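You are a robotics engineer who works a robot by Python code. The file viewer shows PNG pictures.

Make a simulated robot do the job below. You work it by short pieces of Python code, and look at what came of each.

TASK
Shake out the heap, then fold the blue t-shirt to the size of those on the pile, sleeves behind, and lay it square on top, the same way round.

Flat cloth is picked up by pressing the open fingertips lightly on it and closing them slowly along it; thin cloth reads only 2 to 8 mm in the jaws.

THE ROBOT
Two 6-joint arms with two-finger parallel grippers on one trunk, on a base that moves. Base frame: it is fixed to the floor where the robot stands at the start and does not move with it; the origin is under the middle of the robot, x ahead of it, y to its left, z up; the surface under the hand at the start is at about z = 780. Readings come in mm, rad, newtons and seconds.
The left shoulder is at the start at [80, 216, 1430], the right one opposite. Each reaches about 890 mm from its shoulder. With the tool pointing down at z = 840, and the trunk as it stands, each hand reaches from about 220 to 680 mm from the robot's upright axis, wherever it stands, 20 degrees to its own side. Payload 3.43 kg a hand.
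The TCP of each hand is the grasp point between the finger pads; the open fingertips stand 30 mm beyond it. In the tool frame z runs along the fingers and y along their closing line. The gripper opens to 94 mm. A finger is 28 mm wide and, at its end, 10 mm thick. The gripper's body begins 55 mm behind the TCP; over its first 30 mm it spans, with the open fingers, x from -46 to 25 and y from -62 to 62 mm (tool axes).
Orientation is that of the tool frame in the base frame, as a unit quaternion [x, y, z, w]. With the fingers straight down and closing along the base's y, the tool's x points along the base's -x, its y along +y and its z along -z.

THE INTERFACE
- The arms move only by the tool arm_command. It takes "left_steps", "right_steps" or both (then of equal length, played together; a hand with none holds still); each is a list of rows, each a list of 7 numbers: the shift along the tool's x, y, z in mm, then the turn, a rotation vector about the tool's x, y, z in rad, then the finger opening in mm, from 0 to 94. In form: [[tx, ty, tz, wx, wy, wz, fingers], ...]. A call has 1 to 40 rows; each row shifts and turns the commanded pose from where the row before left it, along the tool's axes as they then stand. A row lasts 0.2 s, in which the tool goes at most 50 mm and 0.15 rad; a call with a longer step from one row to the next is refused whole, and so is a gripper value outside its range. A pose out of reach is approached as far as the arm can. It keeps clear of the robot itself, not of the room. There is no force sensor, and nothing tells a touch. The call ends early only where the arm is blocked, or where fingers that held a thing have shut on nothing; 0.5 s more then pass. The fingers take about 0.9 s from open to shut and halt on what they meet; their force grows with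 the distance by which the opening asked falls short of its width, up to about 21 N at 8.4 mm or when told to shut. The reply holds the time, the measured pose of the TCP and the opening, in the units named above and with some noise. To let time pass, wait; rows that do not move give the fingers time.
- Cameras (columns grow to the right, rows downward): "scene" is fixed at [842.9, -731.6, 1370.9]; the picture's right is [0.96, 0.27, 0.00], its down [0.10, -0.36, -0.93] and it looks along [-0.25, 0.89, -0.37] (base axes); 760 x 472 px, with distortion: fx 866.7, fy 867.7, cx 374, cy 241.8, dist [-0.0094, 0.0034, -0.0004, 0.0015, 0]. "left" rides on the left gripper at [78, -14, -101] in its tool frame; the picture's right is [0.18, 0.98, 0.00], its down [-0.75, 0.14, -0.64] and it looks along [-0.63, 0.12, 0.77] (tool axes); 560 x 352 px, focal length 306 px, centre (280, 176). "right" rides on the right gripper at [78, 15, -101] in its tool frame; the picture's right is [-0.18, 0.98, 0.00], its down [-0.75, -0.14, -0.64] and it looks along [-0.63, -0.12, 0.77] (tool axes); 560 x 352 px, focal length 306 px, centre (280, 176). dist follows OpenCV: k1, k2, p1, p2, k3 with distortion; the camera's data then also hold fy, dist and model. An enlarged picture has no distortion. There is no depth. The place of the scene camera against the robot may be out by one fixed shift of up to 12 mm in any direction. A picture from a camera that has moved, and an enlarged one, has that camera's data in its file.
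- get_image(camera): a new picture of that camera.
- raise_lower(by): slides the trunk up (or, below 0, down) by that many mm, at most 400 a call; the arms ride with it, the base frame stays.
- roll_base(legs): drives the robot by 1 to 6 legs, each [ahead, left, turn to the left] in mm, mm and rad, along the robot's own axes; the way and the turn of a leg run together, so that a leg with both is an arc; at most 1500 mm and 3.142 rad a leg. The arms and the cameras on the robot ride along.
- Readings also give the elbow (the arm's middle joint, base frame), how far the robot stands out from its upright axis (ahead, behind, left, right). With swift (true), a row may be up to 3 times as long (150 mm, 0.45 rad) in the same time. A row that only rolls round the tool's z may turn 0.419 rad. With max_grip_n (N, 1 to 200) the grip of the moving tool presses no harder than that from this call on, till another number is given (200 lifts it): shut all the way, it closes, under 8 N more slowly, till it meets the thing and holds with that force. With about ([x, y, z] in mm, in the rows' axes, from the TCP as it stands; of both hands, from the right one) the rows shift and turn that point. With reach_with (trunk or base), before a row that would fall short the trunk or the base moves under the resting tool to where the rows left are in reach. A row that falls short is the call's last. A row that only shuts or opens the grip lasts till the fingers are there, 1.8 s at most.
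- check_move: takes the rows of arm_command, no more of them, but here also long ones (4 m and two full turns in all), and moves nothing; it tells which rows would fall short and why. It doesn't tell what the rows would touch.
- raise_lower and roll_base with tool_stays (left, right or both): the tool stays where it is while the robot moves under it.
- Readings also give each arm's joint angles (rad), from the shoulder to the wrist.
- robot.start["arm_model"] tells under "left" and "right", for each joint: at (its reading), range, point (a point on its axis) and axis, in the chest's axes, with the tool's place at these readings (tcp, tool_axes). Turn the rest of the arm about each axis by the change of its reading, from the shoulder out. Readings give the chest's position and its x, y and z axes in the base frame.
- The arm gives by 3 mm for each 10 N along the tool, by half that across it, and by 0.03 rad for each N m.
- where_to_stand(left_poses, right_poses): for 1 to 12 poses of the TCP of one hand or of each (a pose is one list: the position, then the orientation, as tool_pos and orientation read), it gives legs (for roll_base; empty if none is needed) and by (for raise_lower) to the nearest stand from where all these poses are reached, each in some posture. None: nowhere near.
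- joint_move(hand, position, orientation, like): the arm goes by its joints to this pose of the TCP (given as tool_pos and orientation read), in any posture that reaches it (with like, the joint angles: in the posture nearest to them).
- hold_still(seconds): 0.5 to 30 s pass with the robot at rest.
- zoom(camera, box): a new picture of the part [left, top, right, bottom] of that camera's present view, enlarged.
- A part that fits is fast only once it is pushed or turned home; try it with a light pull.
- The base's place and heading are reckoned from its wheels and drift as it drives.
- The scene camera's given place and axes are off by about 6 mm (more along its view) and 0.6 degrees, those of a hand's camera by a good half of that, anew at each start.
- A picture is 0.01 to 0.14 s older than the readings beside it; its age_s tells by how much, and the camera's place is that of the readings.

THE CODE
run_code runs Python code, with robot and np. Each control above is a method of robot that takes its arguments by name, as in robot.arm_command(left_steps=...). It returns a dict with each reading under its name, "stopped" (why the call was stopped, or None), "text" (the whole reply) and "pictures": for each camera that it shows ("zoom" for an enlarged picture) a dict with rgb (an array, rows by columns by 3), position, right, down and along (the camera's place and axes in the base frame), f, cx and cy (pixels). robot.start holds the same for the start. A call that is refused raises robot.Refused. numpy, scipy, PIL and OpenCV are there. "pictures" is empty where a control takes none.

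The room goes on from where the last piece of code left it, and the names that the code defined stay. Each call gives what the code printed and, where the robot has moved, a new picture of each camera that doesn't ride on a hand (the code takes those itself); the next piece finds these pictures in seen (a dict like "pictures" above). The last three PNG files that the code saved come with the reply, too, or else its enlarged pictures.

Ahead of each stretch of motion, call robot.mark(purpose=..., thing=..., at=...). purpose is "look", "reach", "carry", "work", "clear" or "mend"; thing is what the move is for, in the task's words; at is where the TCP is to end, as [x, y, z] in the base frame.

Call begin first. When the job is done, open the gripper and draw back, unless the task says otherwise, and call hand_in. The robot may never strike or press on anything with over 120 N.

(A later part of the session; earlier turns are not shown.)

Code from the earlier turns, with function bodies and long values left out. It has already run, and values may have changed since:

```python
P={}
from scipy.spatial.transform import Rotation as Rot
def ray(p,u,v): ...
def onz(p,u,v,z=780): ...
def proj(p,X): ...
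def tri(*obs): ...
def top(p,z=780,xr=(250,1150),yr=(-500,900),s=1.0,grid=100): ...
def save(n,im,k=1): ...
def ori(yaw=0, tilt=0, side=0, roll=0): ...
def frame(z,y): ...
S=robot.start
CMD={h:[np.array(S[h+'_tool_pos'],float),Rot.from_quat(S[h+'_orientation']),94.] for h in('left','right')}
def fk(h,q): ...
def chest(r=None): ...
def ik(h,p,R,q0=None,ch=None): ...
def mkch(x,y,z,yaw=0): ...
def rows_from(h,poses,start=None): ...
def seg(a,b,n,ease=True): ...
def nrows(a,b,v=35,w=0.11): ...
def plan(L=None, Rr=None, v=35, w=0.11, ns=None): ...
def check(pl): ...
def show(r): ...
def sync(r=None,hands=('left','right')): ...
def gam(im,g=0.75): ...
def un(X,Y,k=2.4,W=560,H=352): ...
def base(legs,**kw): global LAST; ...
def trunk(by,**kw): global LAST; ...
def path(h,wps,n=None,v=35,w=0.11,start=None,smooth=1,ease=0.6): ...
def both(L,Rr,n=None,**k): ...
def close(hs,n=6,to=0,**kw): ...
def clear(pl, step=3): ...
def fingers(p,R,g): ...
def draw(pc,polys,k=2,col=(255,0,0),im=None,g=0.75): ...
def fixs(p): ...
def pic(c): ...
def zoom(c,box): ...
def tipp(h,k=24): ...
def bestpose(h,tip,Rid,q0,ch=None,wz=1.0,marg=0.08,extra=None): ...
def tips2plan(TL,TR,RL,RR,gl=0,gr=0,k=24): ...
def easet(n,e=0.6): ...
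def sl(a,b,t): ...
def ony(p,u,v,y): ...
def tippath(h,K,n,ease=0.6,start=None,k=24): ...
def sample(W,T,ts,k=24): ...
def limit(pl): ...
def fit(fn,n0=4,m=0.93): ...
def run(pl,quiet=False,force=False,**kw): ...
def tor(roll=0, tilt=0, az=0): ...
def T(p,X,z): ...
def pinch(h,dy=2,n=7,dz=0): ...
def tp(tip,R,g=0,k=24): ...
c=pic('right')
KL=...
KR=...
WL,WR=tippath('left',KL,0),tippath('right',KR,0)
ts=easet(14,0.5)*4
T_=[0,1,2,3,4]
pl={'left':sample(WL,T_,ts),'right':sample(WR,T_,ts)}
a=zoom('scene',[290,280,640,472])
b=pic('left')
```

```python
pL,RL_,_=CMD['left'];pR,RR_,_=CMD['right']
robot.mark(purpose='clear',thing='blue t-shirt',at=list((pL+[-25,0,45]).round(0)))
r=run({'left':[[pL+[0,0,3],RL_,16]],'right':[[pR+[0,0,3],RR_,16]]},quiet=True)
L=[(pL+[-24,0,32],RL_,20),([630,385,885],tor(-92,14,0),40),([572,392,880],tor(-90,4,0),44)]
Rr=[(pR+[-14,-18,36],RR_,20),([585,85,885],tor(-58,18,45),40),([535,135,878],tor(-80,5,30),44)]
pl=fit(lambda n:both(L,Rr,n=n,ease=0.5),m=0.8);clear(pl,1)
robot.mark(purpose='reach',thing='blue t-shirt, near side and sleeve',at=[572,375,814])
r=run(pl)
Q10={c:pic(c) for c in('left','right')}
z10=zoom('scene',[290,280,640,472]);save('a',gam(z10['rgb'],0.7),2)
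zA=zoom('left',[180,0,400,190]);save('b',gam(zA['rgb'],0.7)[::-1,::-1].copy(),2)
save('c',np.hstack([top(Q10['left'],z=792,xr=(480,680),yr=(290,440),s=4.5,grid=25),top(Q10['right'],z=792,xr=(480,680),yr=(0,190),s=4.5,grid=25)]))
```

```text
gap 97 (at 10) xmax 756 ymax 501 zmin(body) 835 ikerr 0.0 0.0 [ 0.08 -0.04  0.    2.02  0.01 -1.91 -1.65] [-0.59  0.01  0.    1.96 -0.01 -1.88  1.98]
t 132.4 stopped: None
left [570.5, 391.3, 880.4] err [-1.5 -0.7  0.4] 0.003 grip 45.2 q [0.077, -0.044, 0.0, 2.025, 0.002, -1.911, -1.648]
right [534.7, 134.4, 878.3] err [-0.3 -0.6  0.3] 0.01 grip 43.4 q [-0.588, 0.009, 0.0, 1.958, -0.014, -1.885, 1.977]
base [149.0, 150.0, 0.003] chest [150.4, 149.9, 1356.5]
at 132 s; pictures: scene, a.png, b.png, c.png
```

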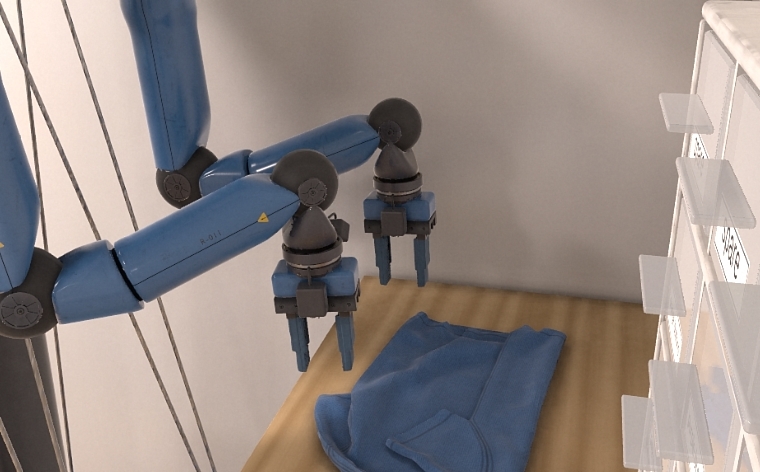

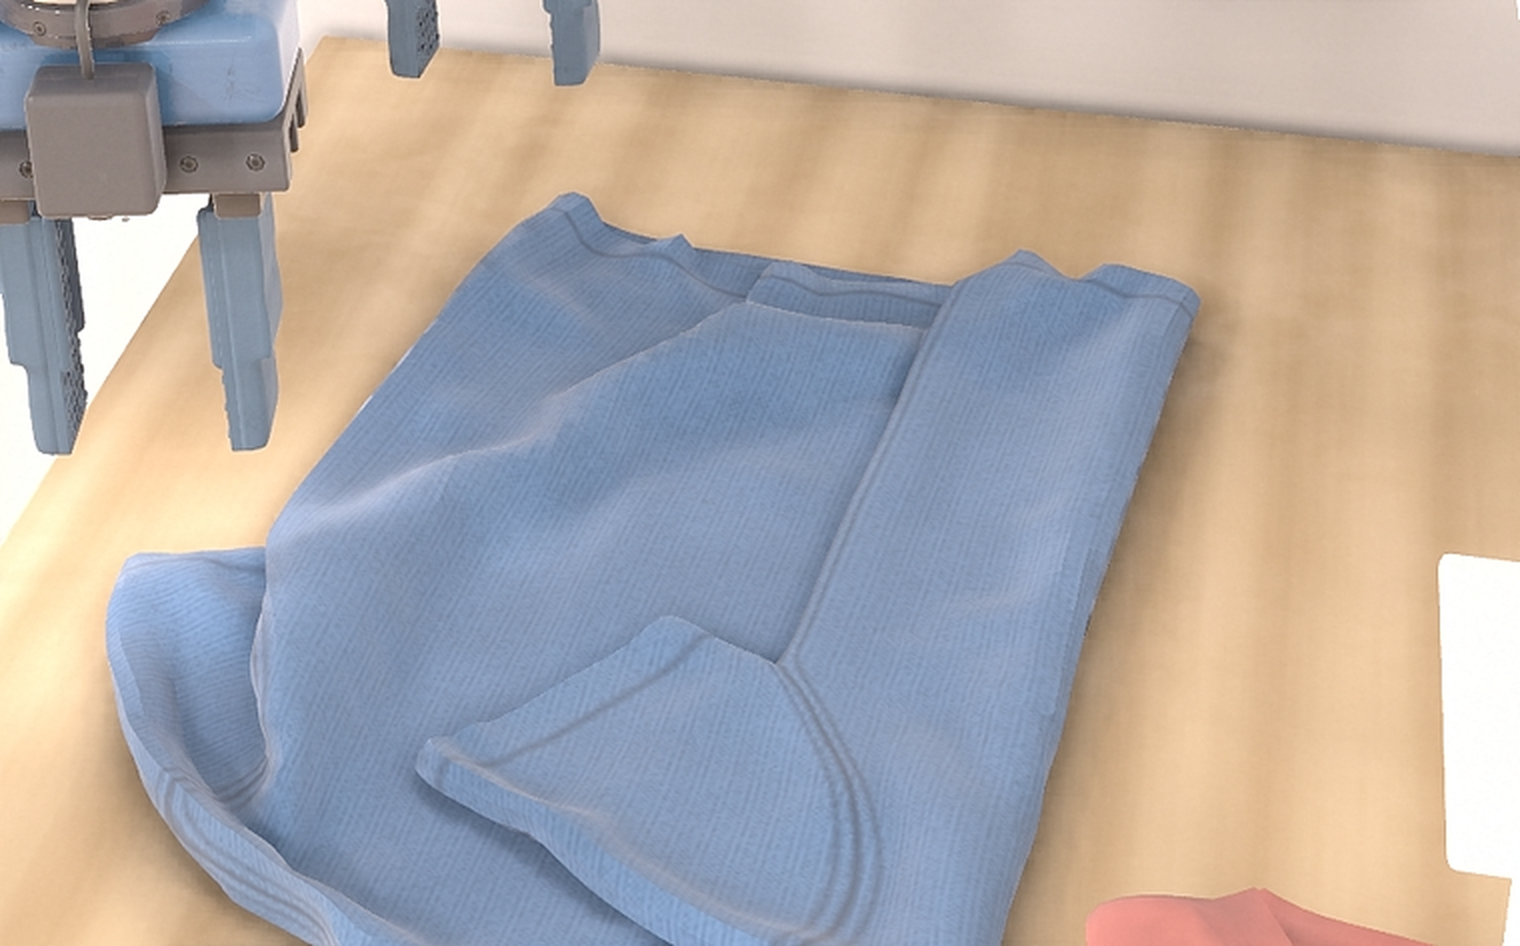

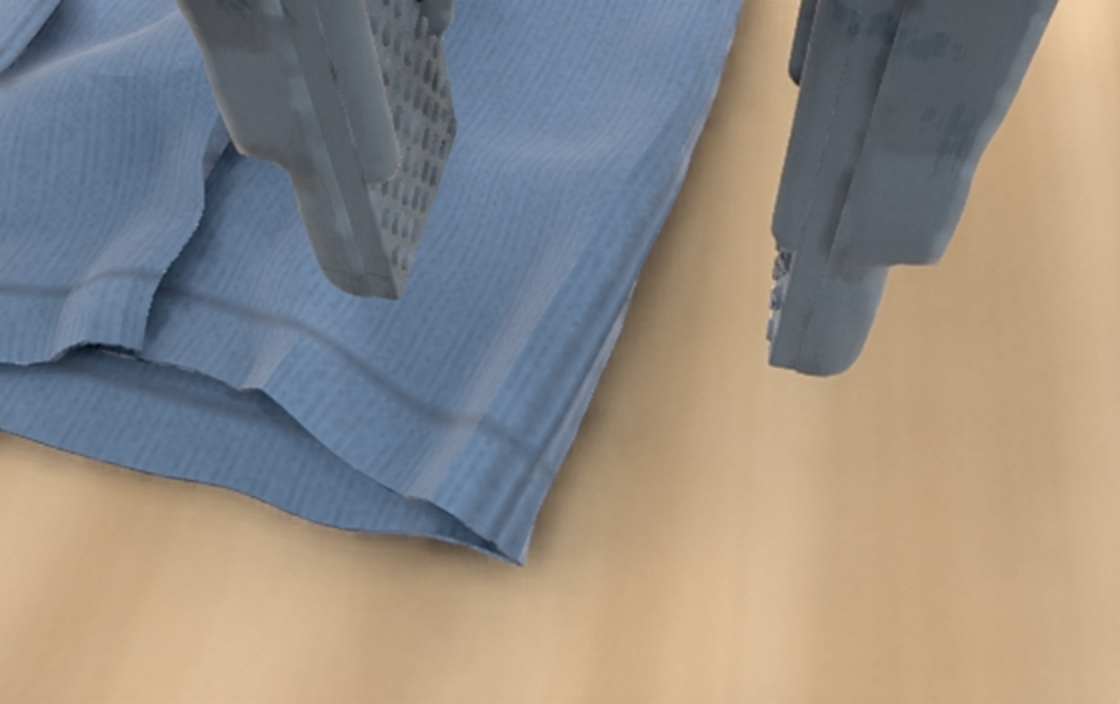

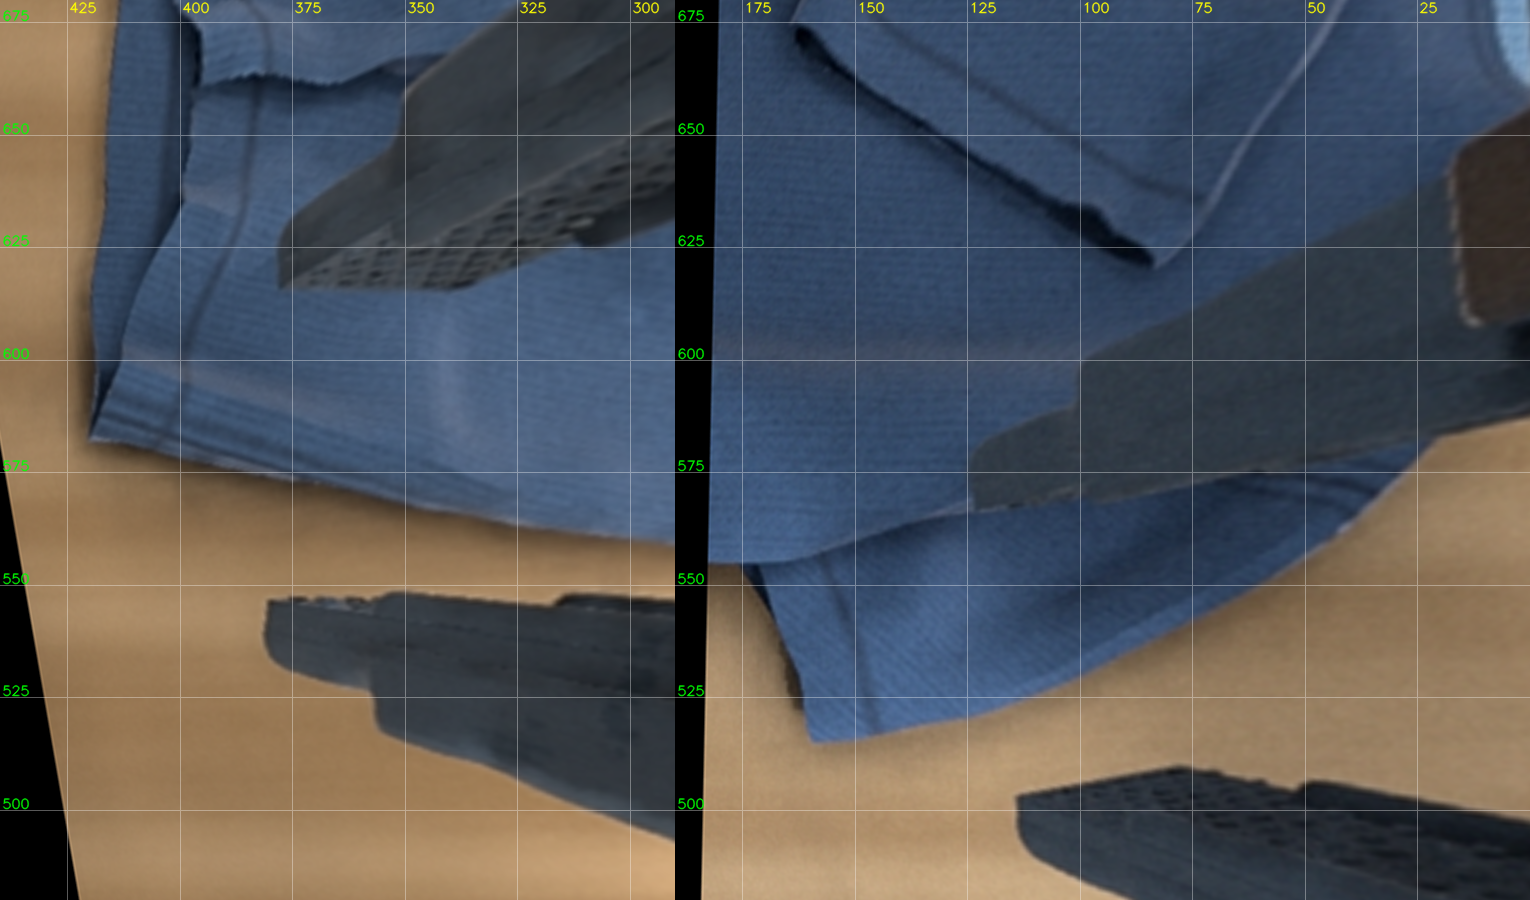

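```python
pl=both([([581,387,842],tor(-100),42),([581,387,813.3],tor(-102),42)],[([524,136,842],tor(-78),42),([524,136,813],tor(-78),42)],n=5)
r=run(pl)
r=run({'left':pinch('left',dy=3),'right':pinch('right',dy=3)})
a=zoom('left',[170,40,400,220]);save('a',gam(a['rgb'],0.7)[::-1,::-1].copy(),2)
a=zoom('right',[170,40,400,220]);save('b',gam(a['rgb'],0.7)[::-1,::-1].copy(),2)
```

```text
t 133.9 stopped: None
left [579.2, 386.6, 813.2] err [-1.8 -0.4 -0.1] 0.005 grip 42.1 q [0.061, -0.014, 0.0, 1.778, 0.0, -1.768, -1.838]
right [523.3, 134.4, 813.2] err [-0.7 -1.6  0.2] 0.004 grip 43.6 q [-0.602, -0.002, 0.0, 1.765, -0.005, -1.763, 1.963]
base [149.0, 150.0, 0.003] chest [150.2, 149.9, 1356.5]
t 142.4 stopped: None
left [582.1, 386.4, 813.7] err [-1.8  0.   0.4] 0.005 grip 2.5 q [0.059, -0.007, 0.0, 1.772, 0.0, -1.768, -1.838]
right [526.7, 135.1, 813.3] err [-0.2 -1.5  0.3] 0.006 grip 2.9 q [-0.597, 0.01, 0.0, 1.751, -0.002, -1.768, 1.958]
base [149.0, 150.0, 0.003] chest [150.2, 149.9, 1356.5]
at 142 s; pictures: scene, a.png, b.png
```

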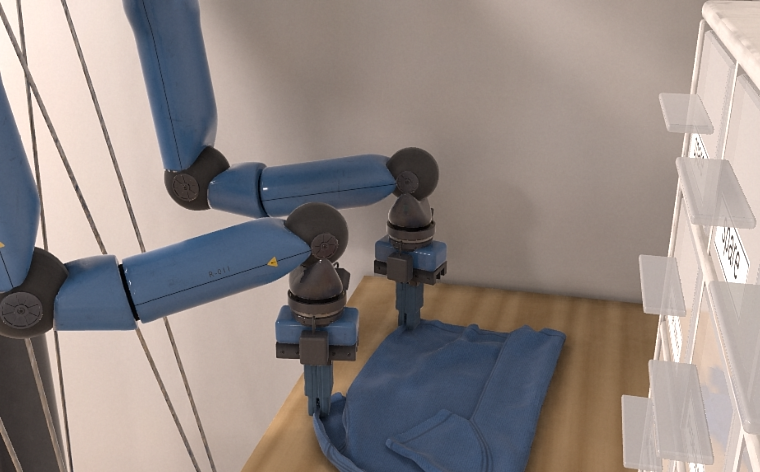

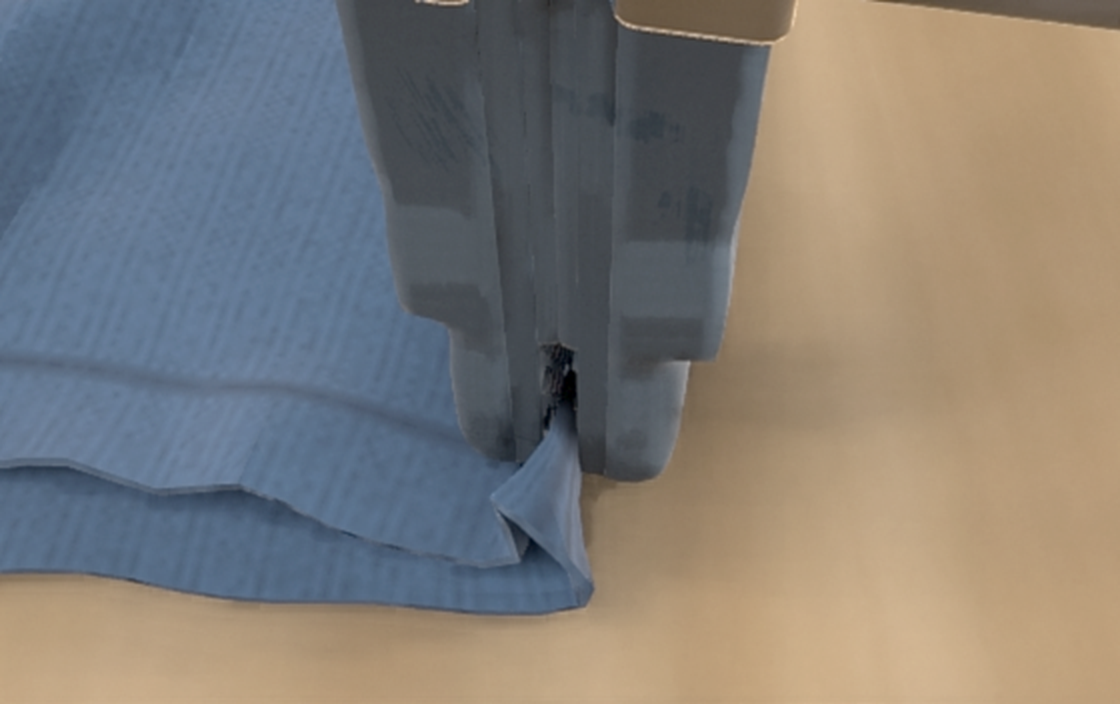

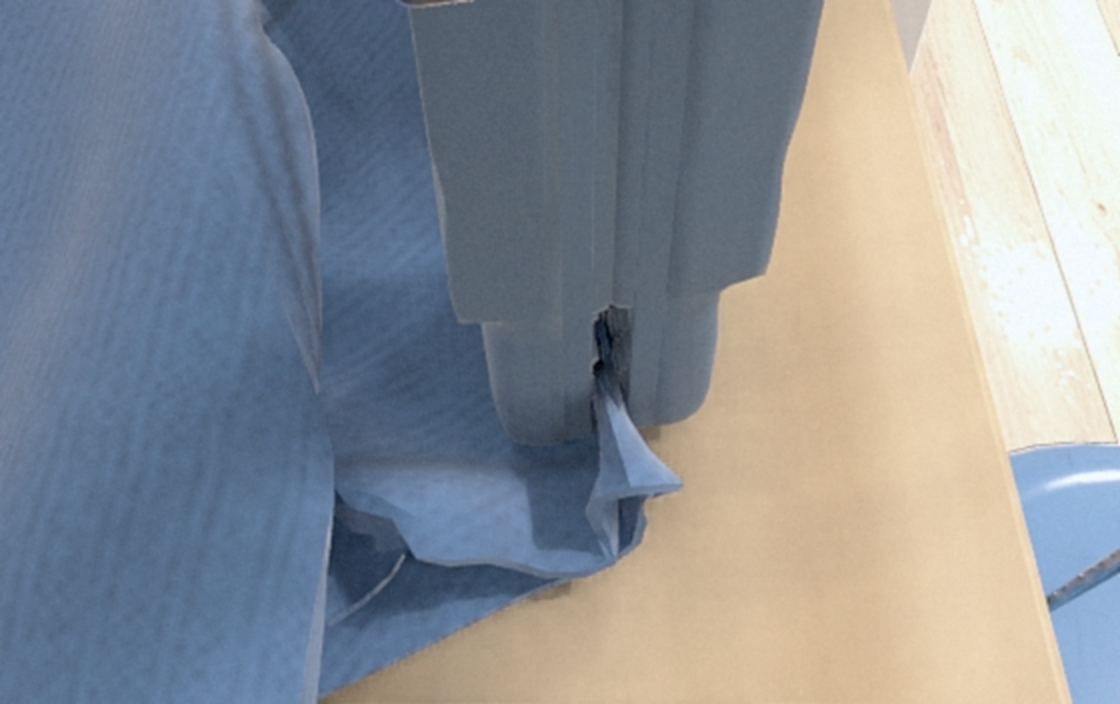

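```python
KL=[tp([572,387,796],tor(-100)),tp([563,388,798],tor(-97))]
KR=[tp([500,120,800],tor(-72,2,20)),tp([468,88,806],tor(-62,4,20))]
WL,WR=tippath('left',KL,0),tippath('right',KR,0)
ts=easet(8,0.5);T_=[0,.45,1]
pl={'left':sample(WL,T_,ts),'right':sample(WR,T_,ts)}
clear(pl,2)
robot.mark(purpose='work',thing='blue t-shirt: smooth the near side and sleeve',at=list(pl['right'][-1][0].round(0)))
r=run(pl)
a=zoom('scene',[240,280,600,472]);save('a',gam(a['rgb'],0.7),2)
c=pic('right');save('b',gam(c['rgb'],0.7)[::-1,::-1].copy(),2)
save('c',top(a,z=788,xr=(440,880),yr=(-60,460),s=2.4,grid=50))
```

```text
gap 96 (at 0) xmax 647 ymax 498 zmin(body) 855 ikerr 0.0 0.0 [ 0.07 -0.06  0.    1.85  0.   -1.79 -1.76] [-0.59 -0.24  0.    2.05 -0.02 -1.74  1.67]
t 144.3 stopped: None
left [560.3, 387.9, 822.3] err [-2.7 -0.1  0.3] 0.003 grip 2.5 q [0.07, -0.066, 0.0, 1.862, 0.002, -1.796, -1.763]
right [465.7, 86.0, 830.3] err [-0.7 -1.4  0.4] 0.004 grip 2.9 q [-0.586, -0.241, 0.0, 2.051, -0.017, -1.745, 1.667]
base [149.0, 150.0, 0.003] chest [150.1, 149.7, 1356.5]
at 145 s; pictures: scene, a.png, b.png, c.png
```

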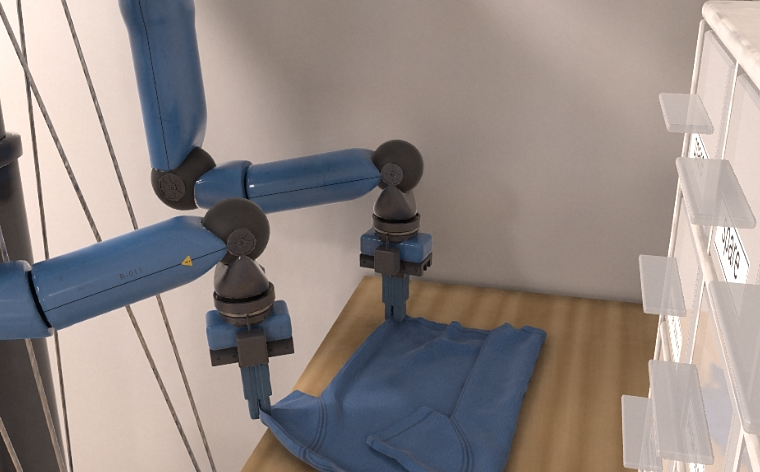

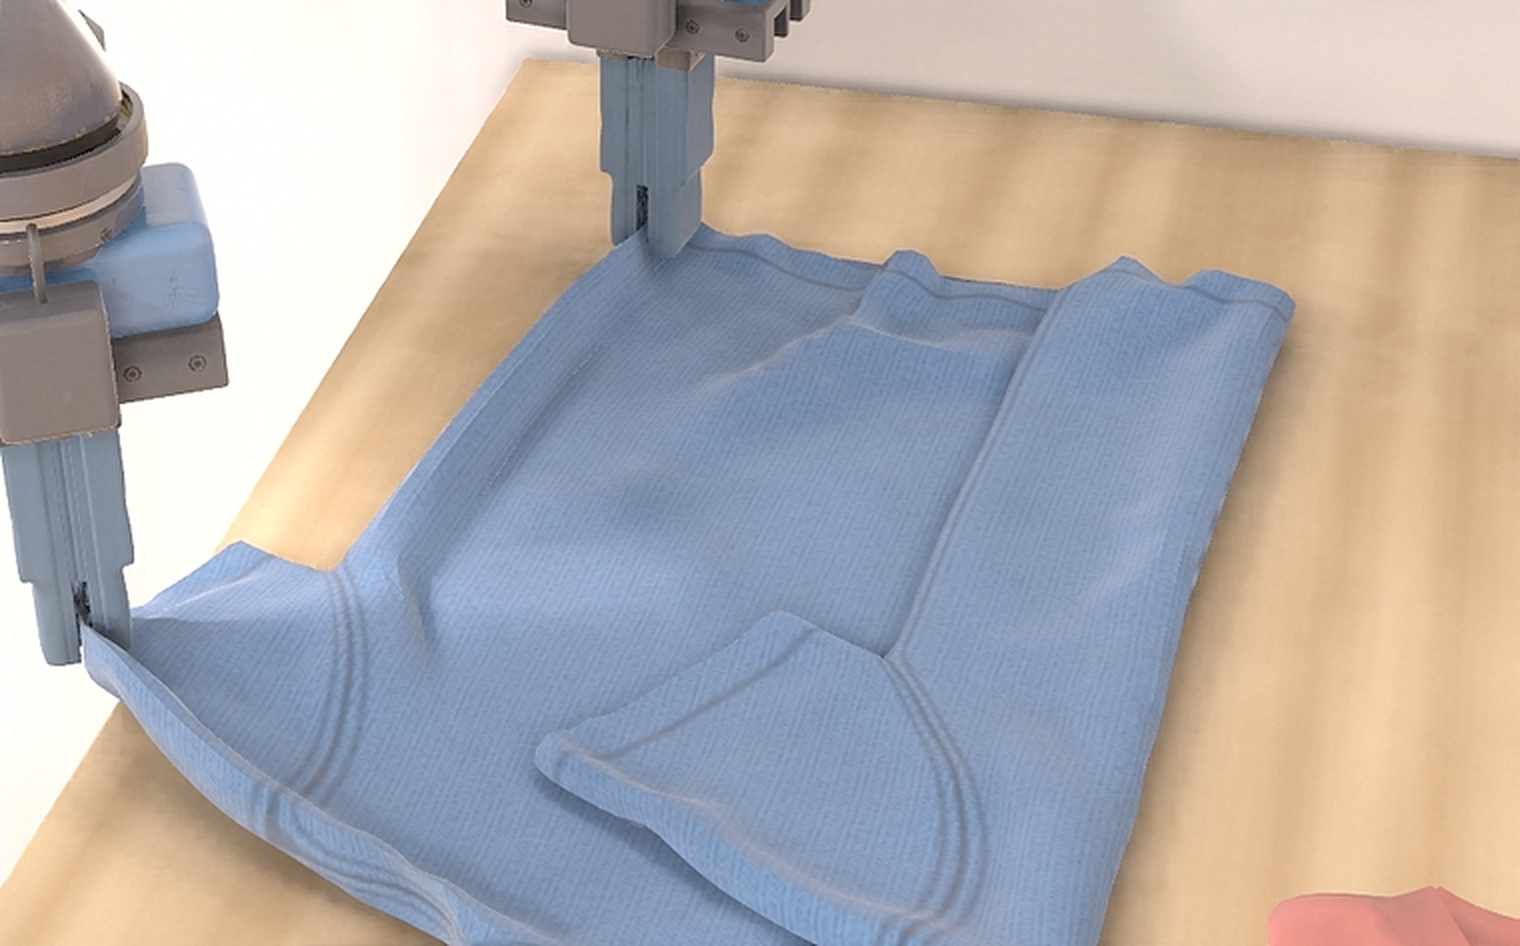

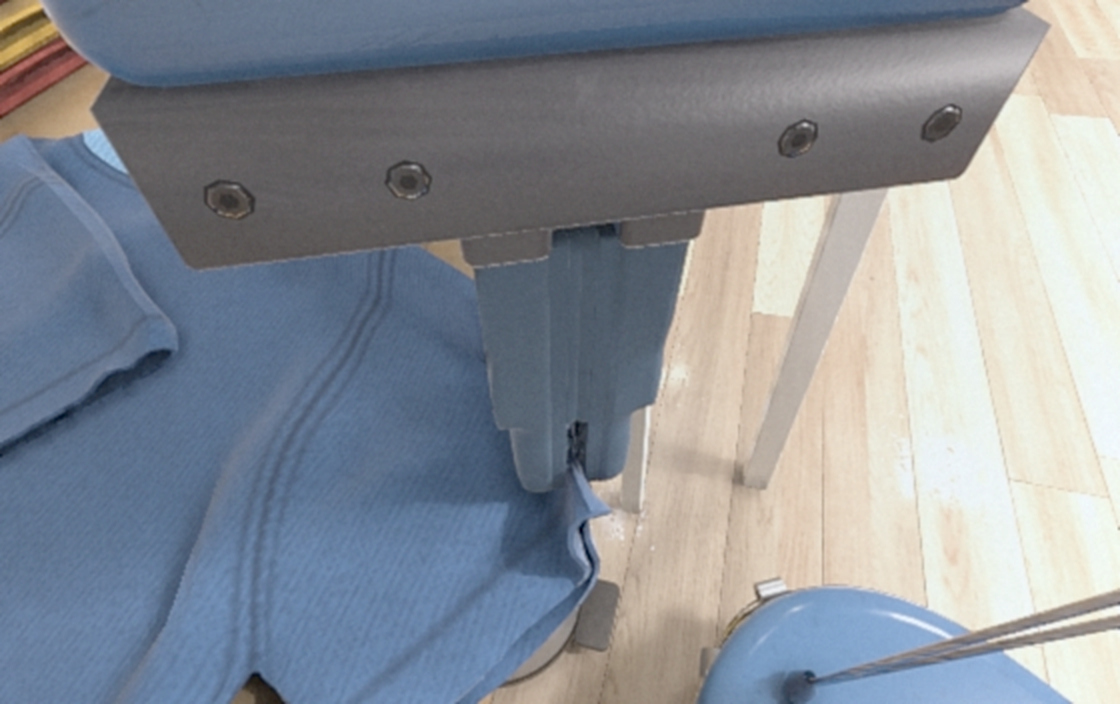

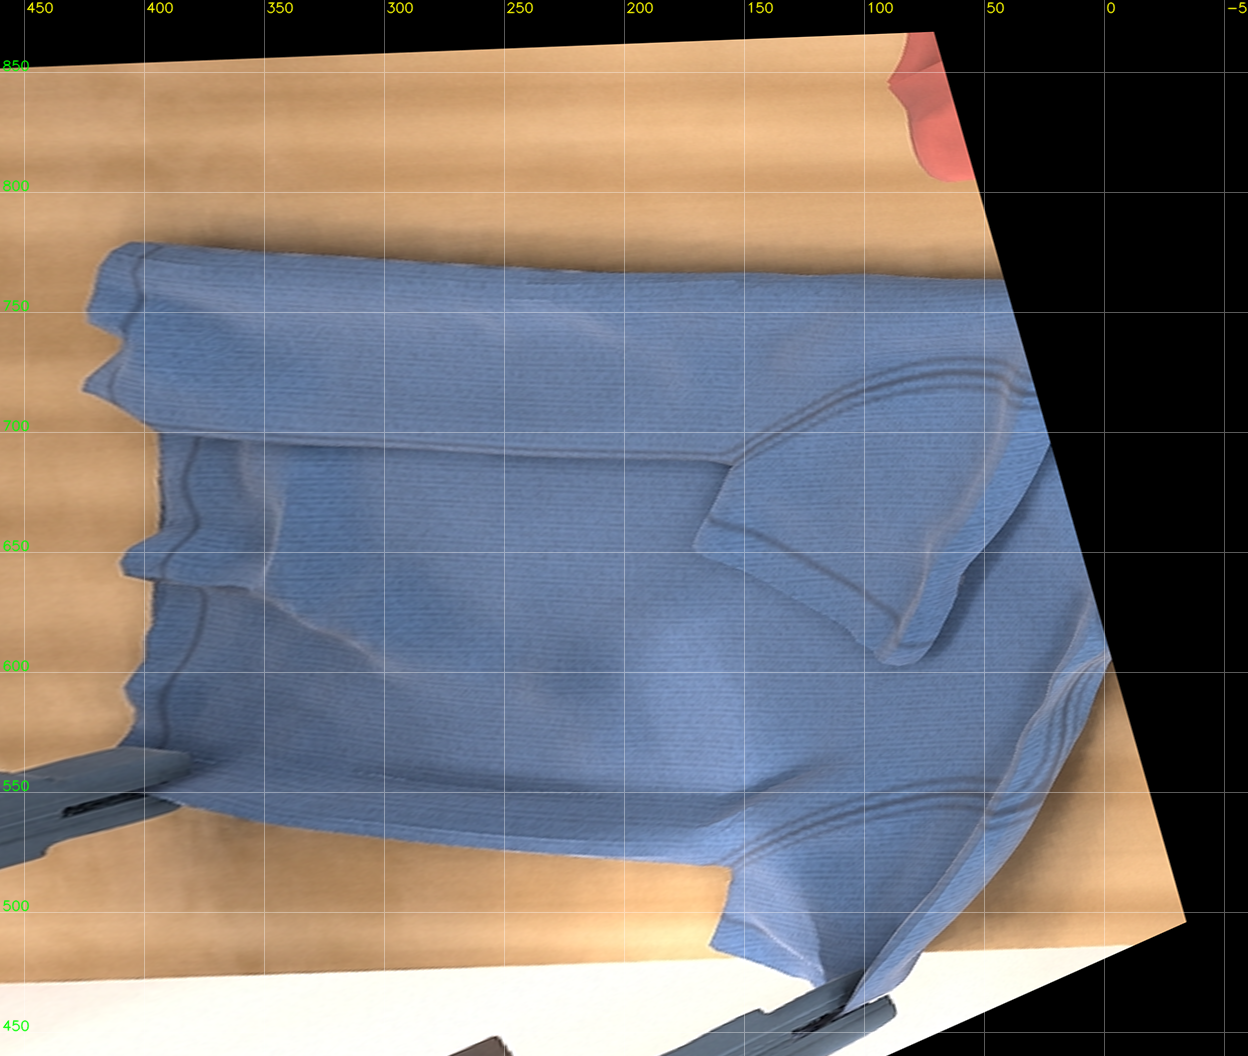

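```python
KL=[tp([575,386,826],tor(-96,0,180)),tp([608,384,838],tor(-95,8,180)),tp([646,381,826],tor(-94,20,180)),tp([669,379,800],tor(-94,30,176))]
KR=[tp([503,86,862],tor(-76,8,25)),tp([585,83,888],tor(-92,3,60)),tp([662,80,864],tor(-108,12,140)),tp([702,78,810],tor(-122,25,148))]
WL,WR=tippath('left',KL,0),tippath('right',KR,0)
ts=easet(17,0.45)*4;T_=[0,1,2,3,4]
pl={'left':sample(WL,T_,ts),'right':sample(WR,T_,ts)}
clear(pl,2);print(limit(pl))
robot.mark(purpose='work',thing='blue t-shirt: fold the near side and sleeve behind',at=list(pl['right'][-1][0].round(0)))
r=run(pl)
a=zoom('scene',[280,280,630,472]);save('a',gam(a['rgb'],0.7),2)
c=pic('right');b=pic('left')
save('b',np.hstack([top(p_,z=790,xr=(500,860),yr=(-80,460),s=1.4,grid=50) for p_ in(b,c)]))
save('c',top(a,z=790,xr=(500,860),yr=(-60,460),s=2.4,grid=50))
```

```text
gap 145 (at 2) xmax 832 ymax 498 zmin(body) 832 ikerr 10.9 2.6 [ 0.01  0.64  0.    0.76 -0.04 -1.92 -1.65] [-0.17  0.66  0.    0.79  0.29 -1.78  2.31]
0.6856910104465702
Traceback (most recent call last):
  File "code65", line 9, in <module>
    r=run(pl)
  File "code38", line 10, in run
    if 'every row is in reach' not in t: raise RuntimeError(t)
                                         ^^^^^^^^^^^^^^^^^^^^^
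RuntimeError: left hand would fall short: row 9, 10, 11, 12 (row 9: joint 5 at its end (1 is at the shoulder); short by 7.0 mm and 0.035 rad; another posture of the arm reaches the last pose; with reach_with the robot looks for a place from which the rows are in reach)
at 145 s; pictures: scene
```

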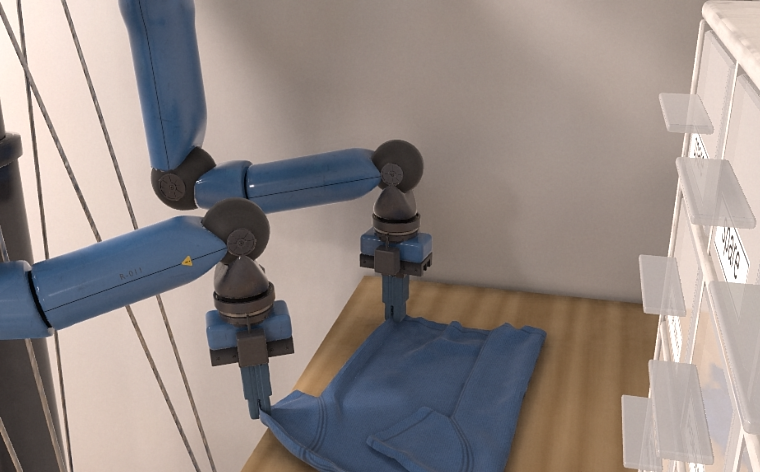

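```python
KL=[tp([575,386,826],tor(-96,0,180)),tp([608,384,838],tor(-95,3,180)),tp([646,381,826],tor(-94,12,180)),tp([669,379,800],tor(-94,27,176))]
KR=[tp([503,86,862],tor(-76,10,25)),tp([585,83,888],tor(-92,7,40)),tp([662,80,864],tor(-108,8,120)),tp([702,78,810],tor(-122,24,146))]
WL,WR=tippath('left',KL,0),tippath('right',KR,0)
pl={'left':sample(WL,T_,ts),'right':sample(WR,T_,ts)}
clear(pl,1);print(limit(pl))
r=run(pl)
a=zoom('scene',[280,280,630,472]);save('a',gam(a['rgb'],0.7),2)
c=pic('right');b=pic('left')
save('b',np.hstack([top(p_,z=790,xr=(500,860),yr=(-80,460),s=1.4,grid=50) for p_ in(b,c)]))
save('c',top(a,z=790,xr=(500,860),yr=(-60,460),s=2.4,grid=50))
```

```text
gap 146 (at 2) xmax 827 ymax 498 zmin(body) 837 ikerr 0.0 0.0 [ 0.01  0.59  0.    0.88 -0.04 -1.93 -1.66] [-0.17  0.63  0.    0.84  0.29 -1.78  2.31]
0.6598641869046261
t 148.5 stopped: None
left [677.8, 377.9, 821.7] err [-2.1 -0.3  0.3] 0.004 grip 2.5 q [0.012, 0.579, 0.0, 0.89, -0.038, -1.943, -1.658]
right [709.7, 71.9, 832.4] err [-0.4 -0.6  0.5] 0.008 grip 2.9 q [-0.168, 0.632, 0.0, 0.846, 0.283, -1.784, 2.316]
base [149.0, 150.0, 0.003] chest [149.9, 150.0, 1356.5]
at 149 s; pictures: scene, a.png, b.png, c.png
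```

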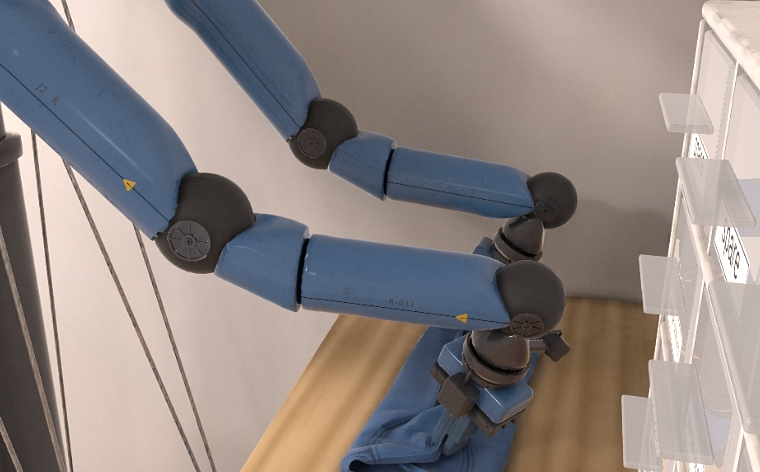

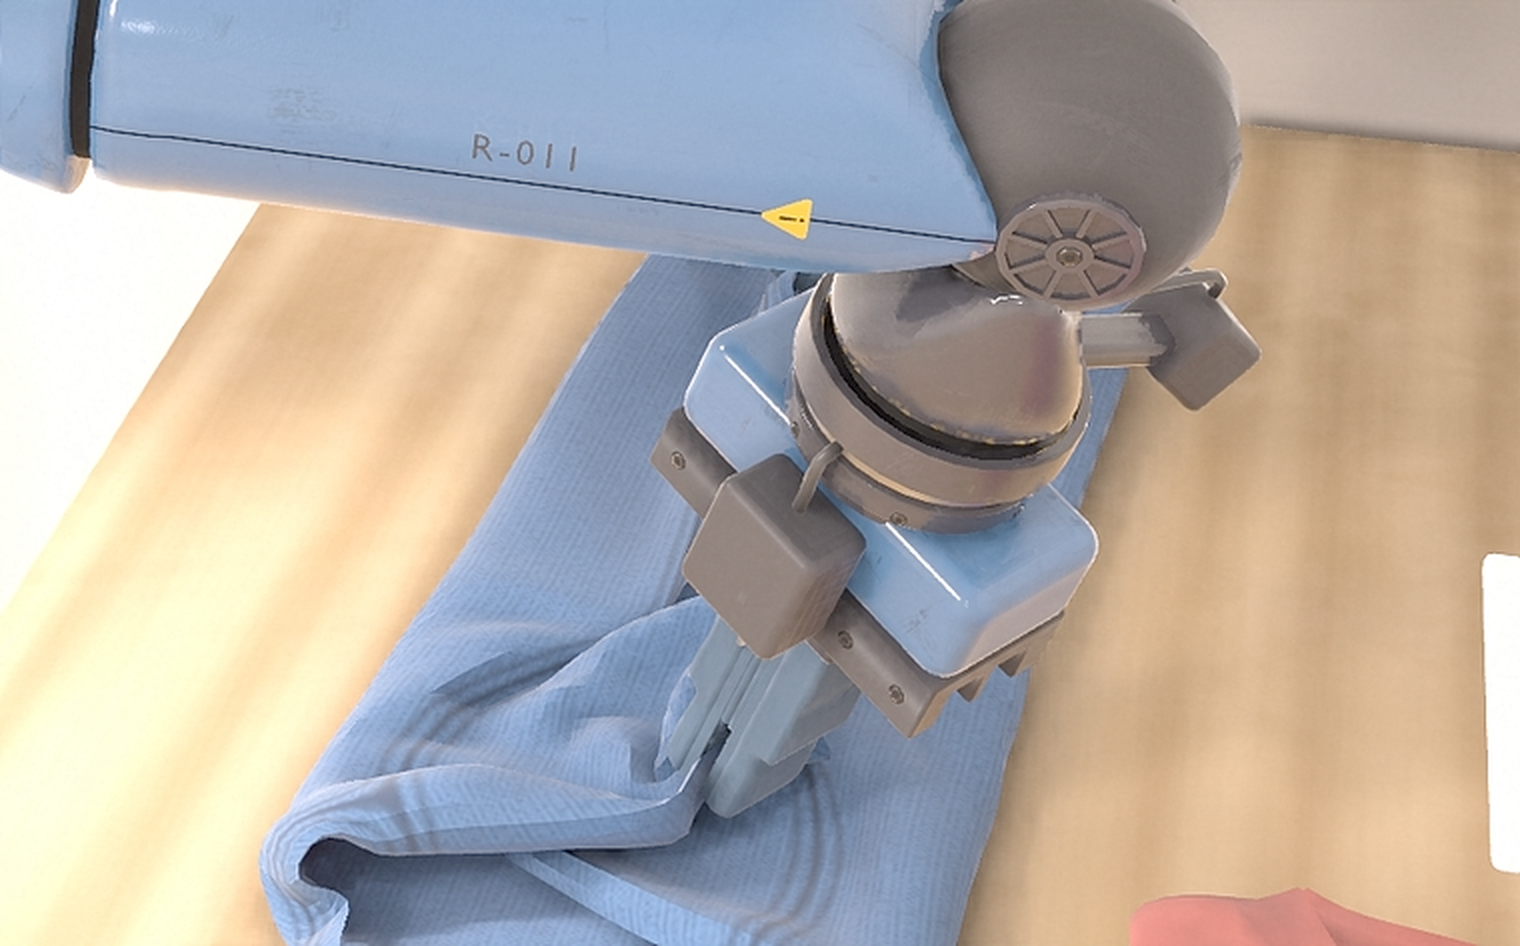

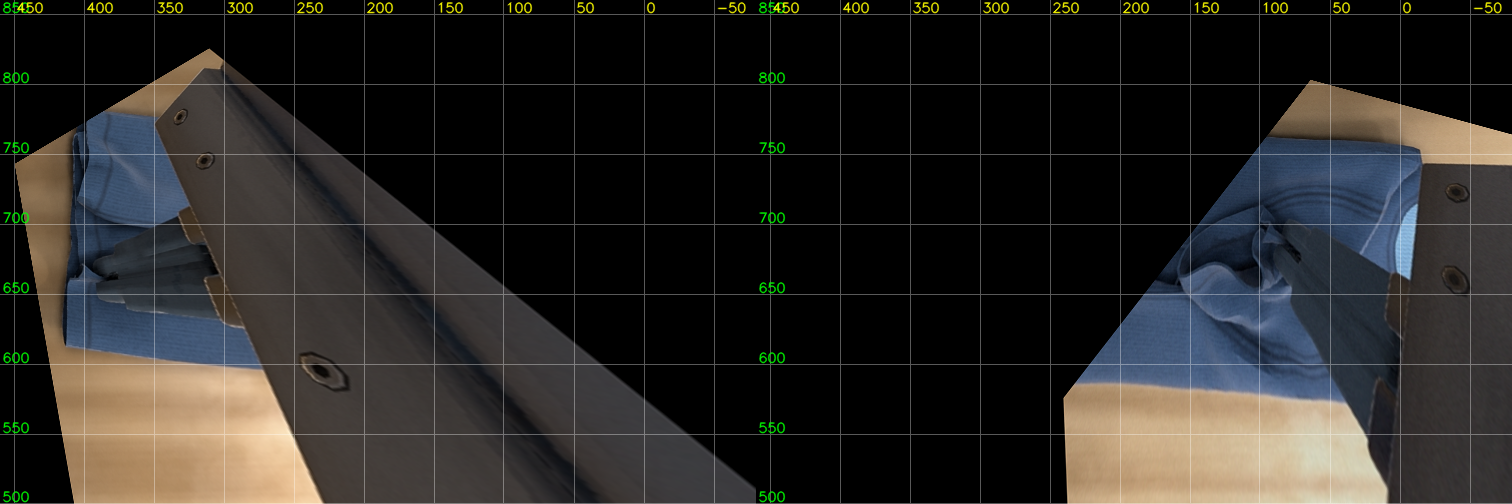

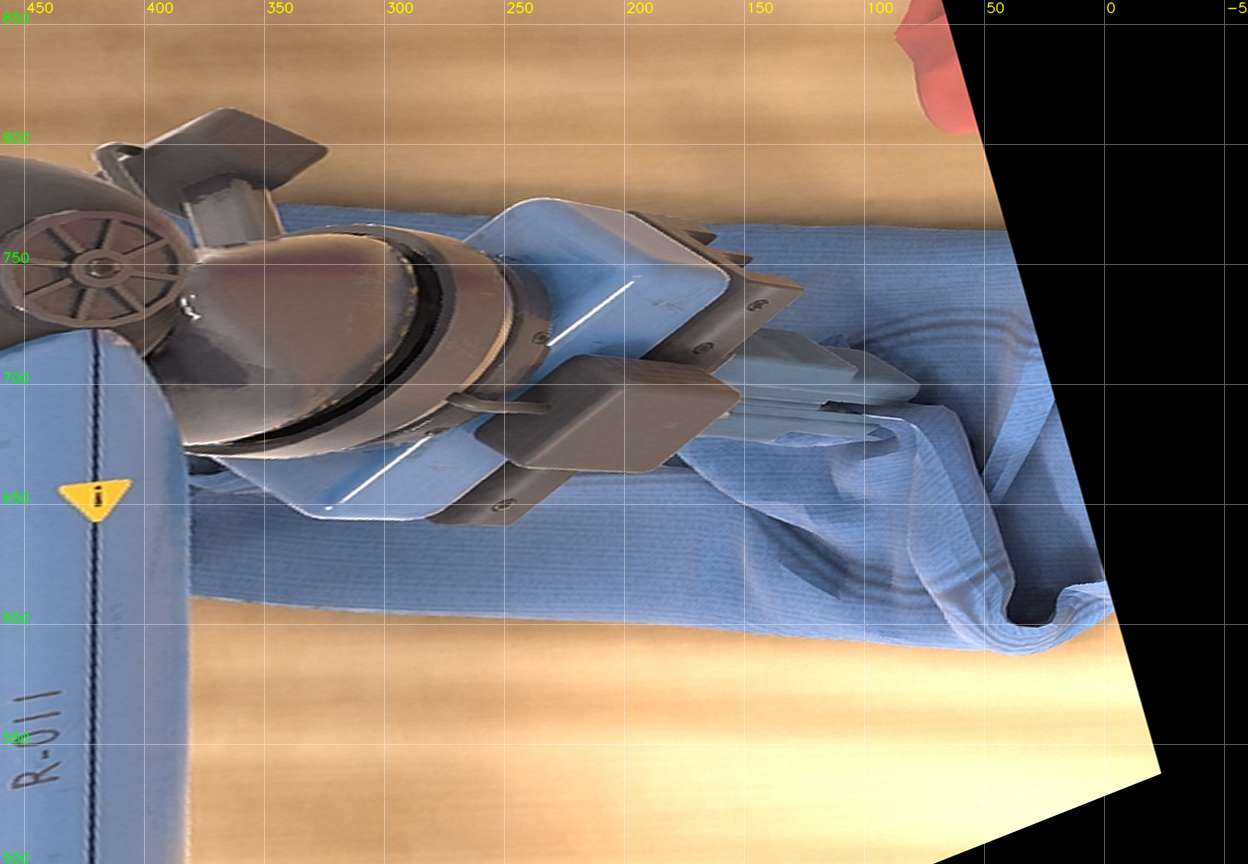

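```python
def handcam(h,p,R):
    s=1 if h=='right' else -1
    ref=P[h];R_=Rot.from_quat(S[h+'_orientation']);p_=np.array(S[h+'_tool_pos'])
    d=dict(ref);d['position']=np.array(p)+R.apply(R_.inv().apply(ref['position']-p_))
    for k_ in('right','down','along'): d[k_]=R.apply(R_.inv().apply(ref[k_]))
    return d
pc=handcam('right',[465.7,86,830.3],tor(-62,4,20))
for n,uv,z in[('pedal',(618,585),30),('pedal',(607,650),30),('bin',(575,600),20),('bin',(540,665),20),('bin',(500,683),20),('leg1',(632,512),0),('leg2',(755,488),0),('base',(700,690),250),('base',(725,630),250),('base',(760,600),250),('base',(850,590),250),('roller',(768,582),100),('roller',(705,655),100)]:
    print(n,onz(pc,*un(*uv,2),z).round(0))
pL,RL_,_=CMD['left'];pR,RR_,_=CMD['right']
for h,tip,R in[('left',[630,398,786],tor(-4)),('right',[760,392,786],tor(-4,22,40)),('right',[760,392,786],tor(176,22,40))]:
    for chz in(1356,1280): print(h,chz,[np.round(x,2) for x in ik(h,np.array(tip)-R.apply([0,0,30]),R,ch=mkch(150,150,chz))[:2]])
```

```text
pedal [ 504. -139.   30.]
pedal [498. -50.  30.]
bin [ 560. -105.   20.]
bin [581.  -9.  20.]
bin [626.  27.  20.]
leg1 [ 513. -268.    0.]
leg2 [ 330. -362.    0.]
base [386.  10. 250.]
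base [371. -52. 250.]
base [339. -92. 250.]
base [ 250. -129.  250.]
roller [ 311. -174.  100.]
roller [376. -63. 100.]
left 1356 [array([ 0.08,  0.13,  0.  ,  1.62,  0.  , -1.75, -0.15]), np.float64(0.0)]
left 1280 [array([ 0.08,  0.16,  0.  ,  1.82,  0.  , -1.98, -0.15]), np.float64(0.0)]
right 1356 [array([-0.71,  0.94,  0.  ,  0.22, -0.01, -0.75,  0.79]), np.float64(20.89)]
right 1280 [array([-0.71,  0.87,  0.  ,  0.59, -0.01, -1.08,  0.79]), np.float64(0.0)]
right 1356 [array([-0.58,  0.92,  0.  ,  0.03,  0.77, -0.44,  3.  ]), np.float64(119.28)]
right 1280 [array([-0.56,  1.01,  0.  ,  0.03,  0.73, -0.57,  3.  ]), np.float64(137.69)]
at 149 s; pictures: none, as the robot has not moved
```

```python
robot.mark(purpose='clear',thing='blue t-shirt',at=[700,110,930])
r=run({'left':[[pL+[0,0,3],RL_,16]],'right':[[pR+[0,0,3],RR_,18]]},quiet=True)
L=[(pL+[10,0,26],tor(-92,18,176),20),([660,385,895],tor(-75,0,0),36),([620,390,925],tor(-55,10,0),44)]
Rr=[(pR+[12,-8,36],tor(-120,20,140),22),([705,85,915],tor(-102,4,90),36),([690,110,945],tor(-88,8,40),44)]
pl=fit(lambda n:both(L,Rr,n=n,ease=0.5),m=0.8);clear(pl,1)
r=run(pl)
Q11={c:pic(c) for c in('left','right')}
z11=zoom('scene',[280,280,630,472]);save('a',gam(z11['rgb'],0.7),2)
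save('b',top(Q11['right'],z=786,xr=(520,860),yr=(-100,200),s=3.5,grid=25))
save('c',top(z11,z=790,xr=(500,860),yr=(-60,460),s=2.4,grid=50))
```

```text
gap 142 (at 10) xmax 829 ymax 489 zmin(body) 851 ikerr 0.0 0.0 [ 0.07  0.07  0.    2.03  0.01 -1.93 -1.02] [-0.35  0.37  0.    1.68  0.05 -1.92  1.9 ]
t 153.0 stopped: None
left [618.9, 389.2, 925.9] err [-1.1 -0.8  0.9] 0.003 grip 44.5 q [0.066, 0.07, 0.0, 2.039, 0.009, -1.934, -1.023]
right [690.1, 109.0, 945.1] err [ 0.1 -1.   0.1] 0.001 grip 42.8 q [-0.344, 0.374, 0.0, 1.684, 0.051, -1.925, 1.902]
base [149.0, 150.0, 0.003] chest [150.6, 149.9, 1356.5]
at 153 s; pictures: scene, a.png, b.png, c.png
```

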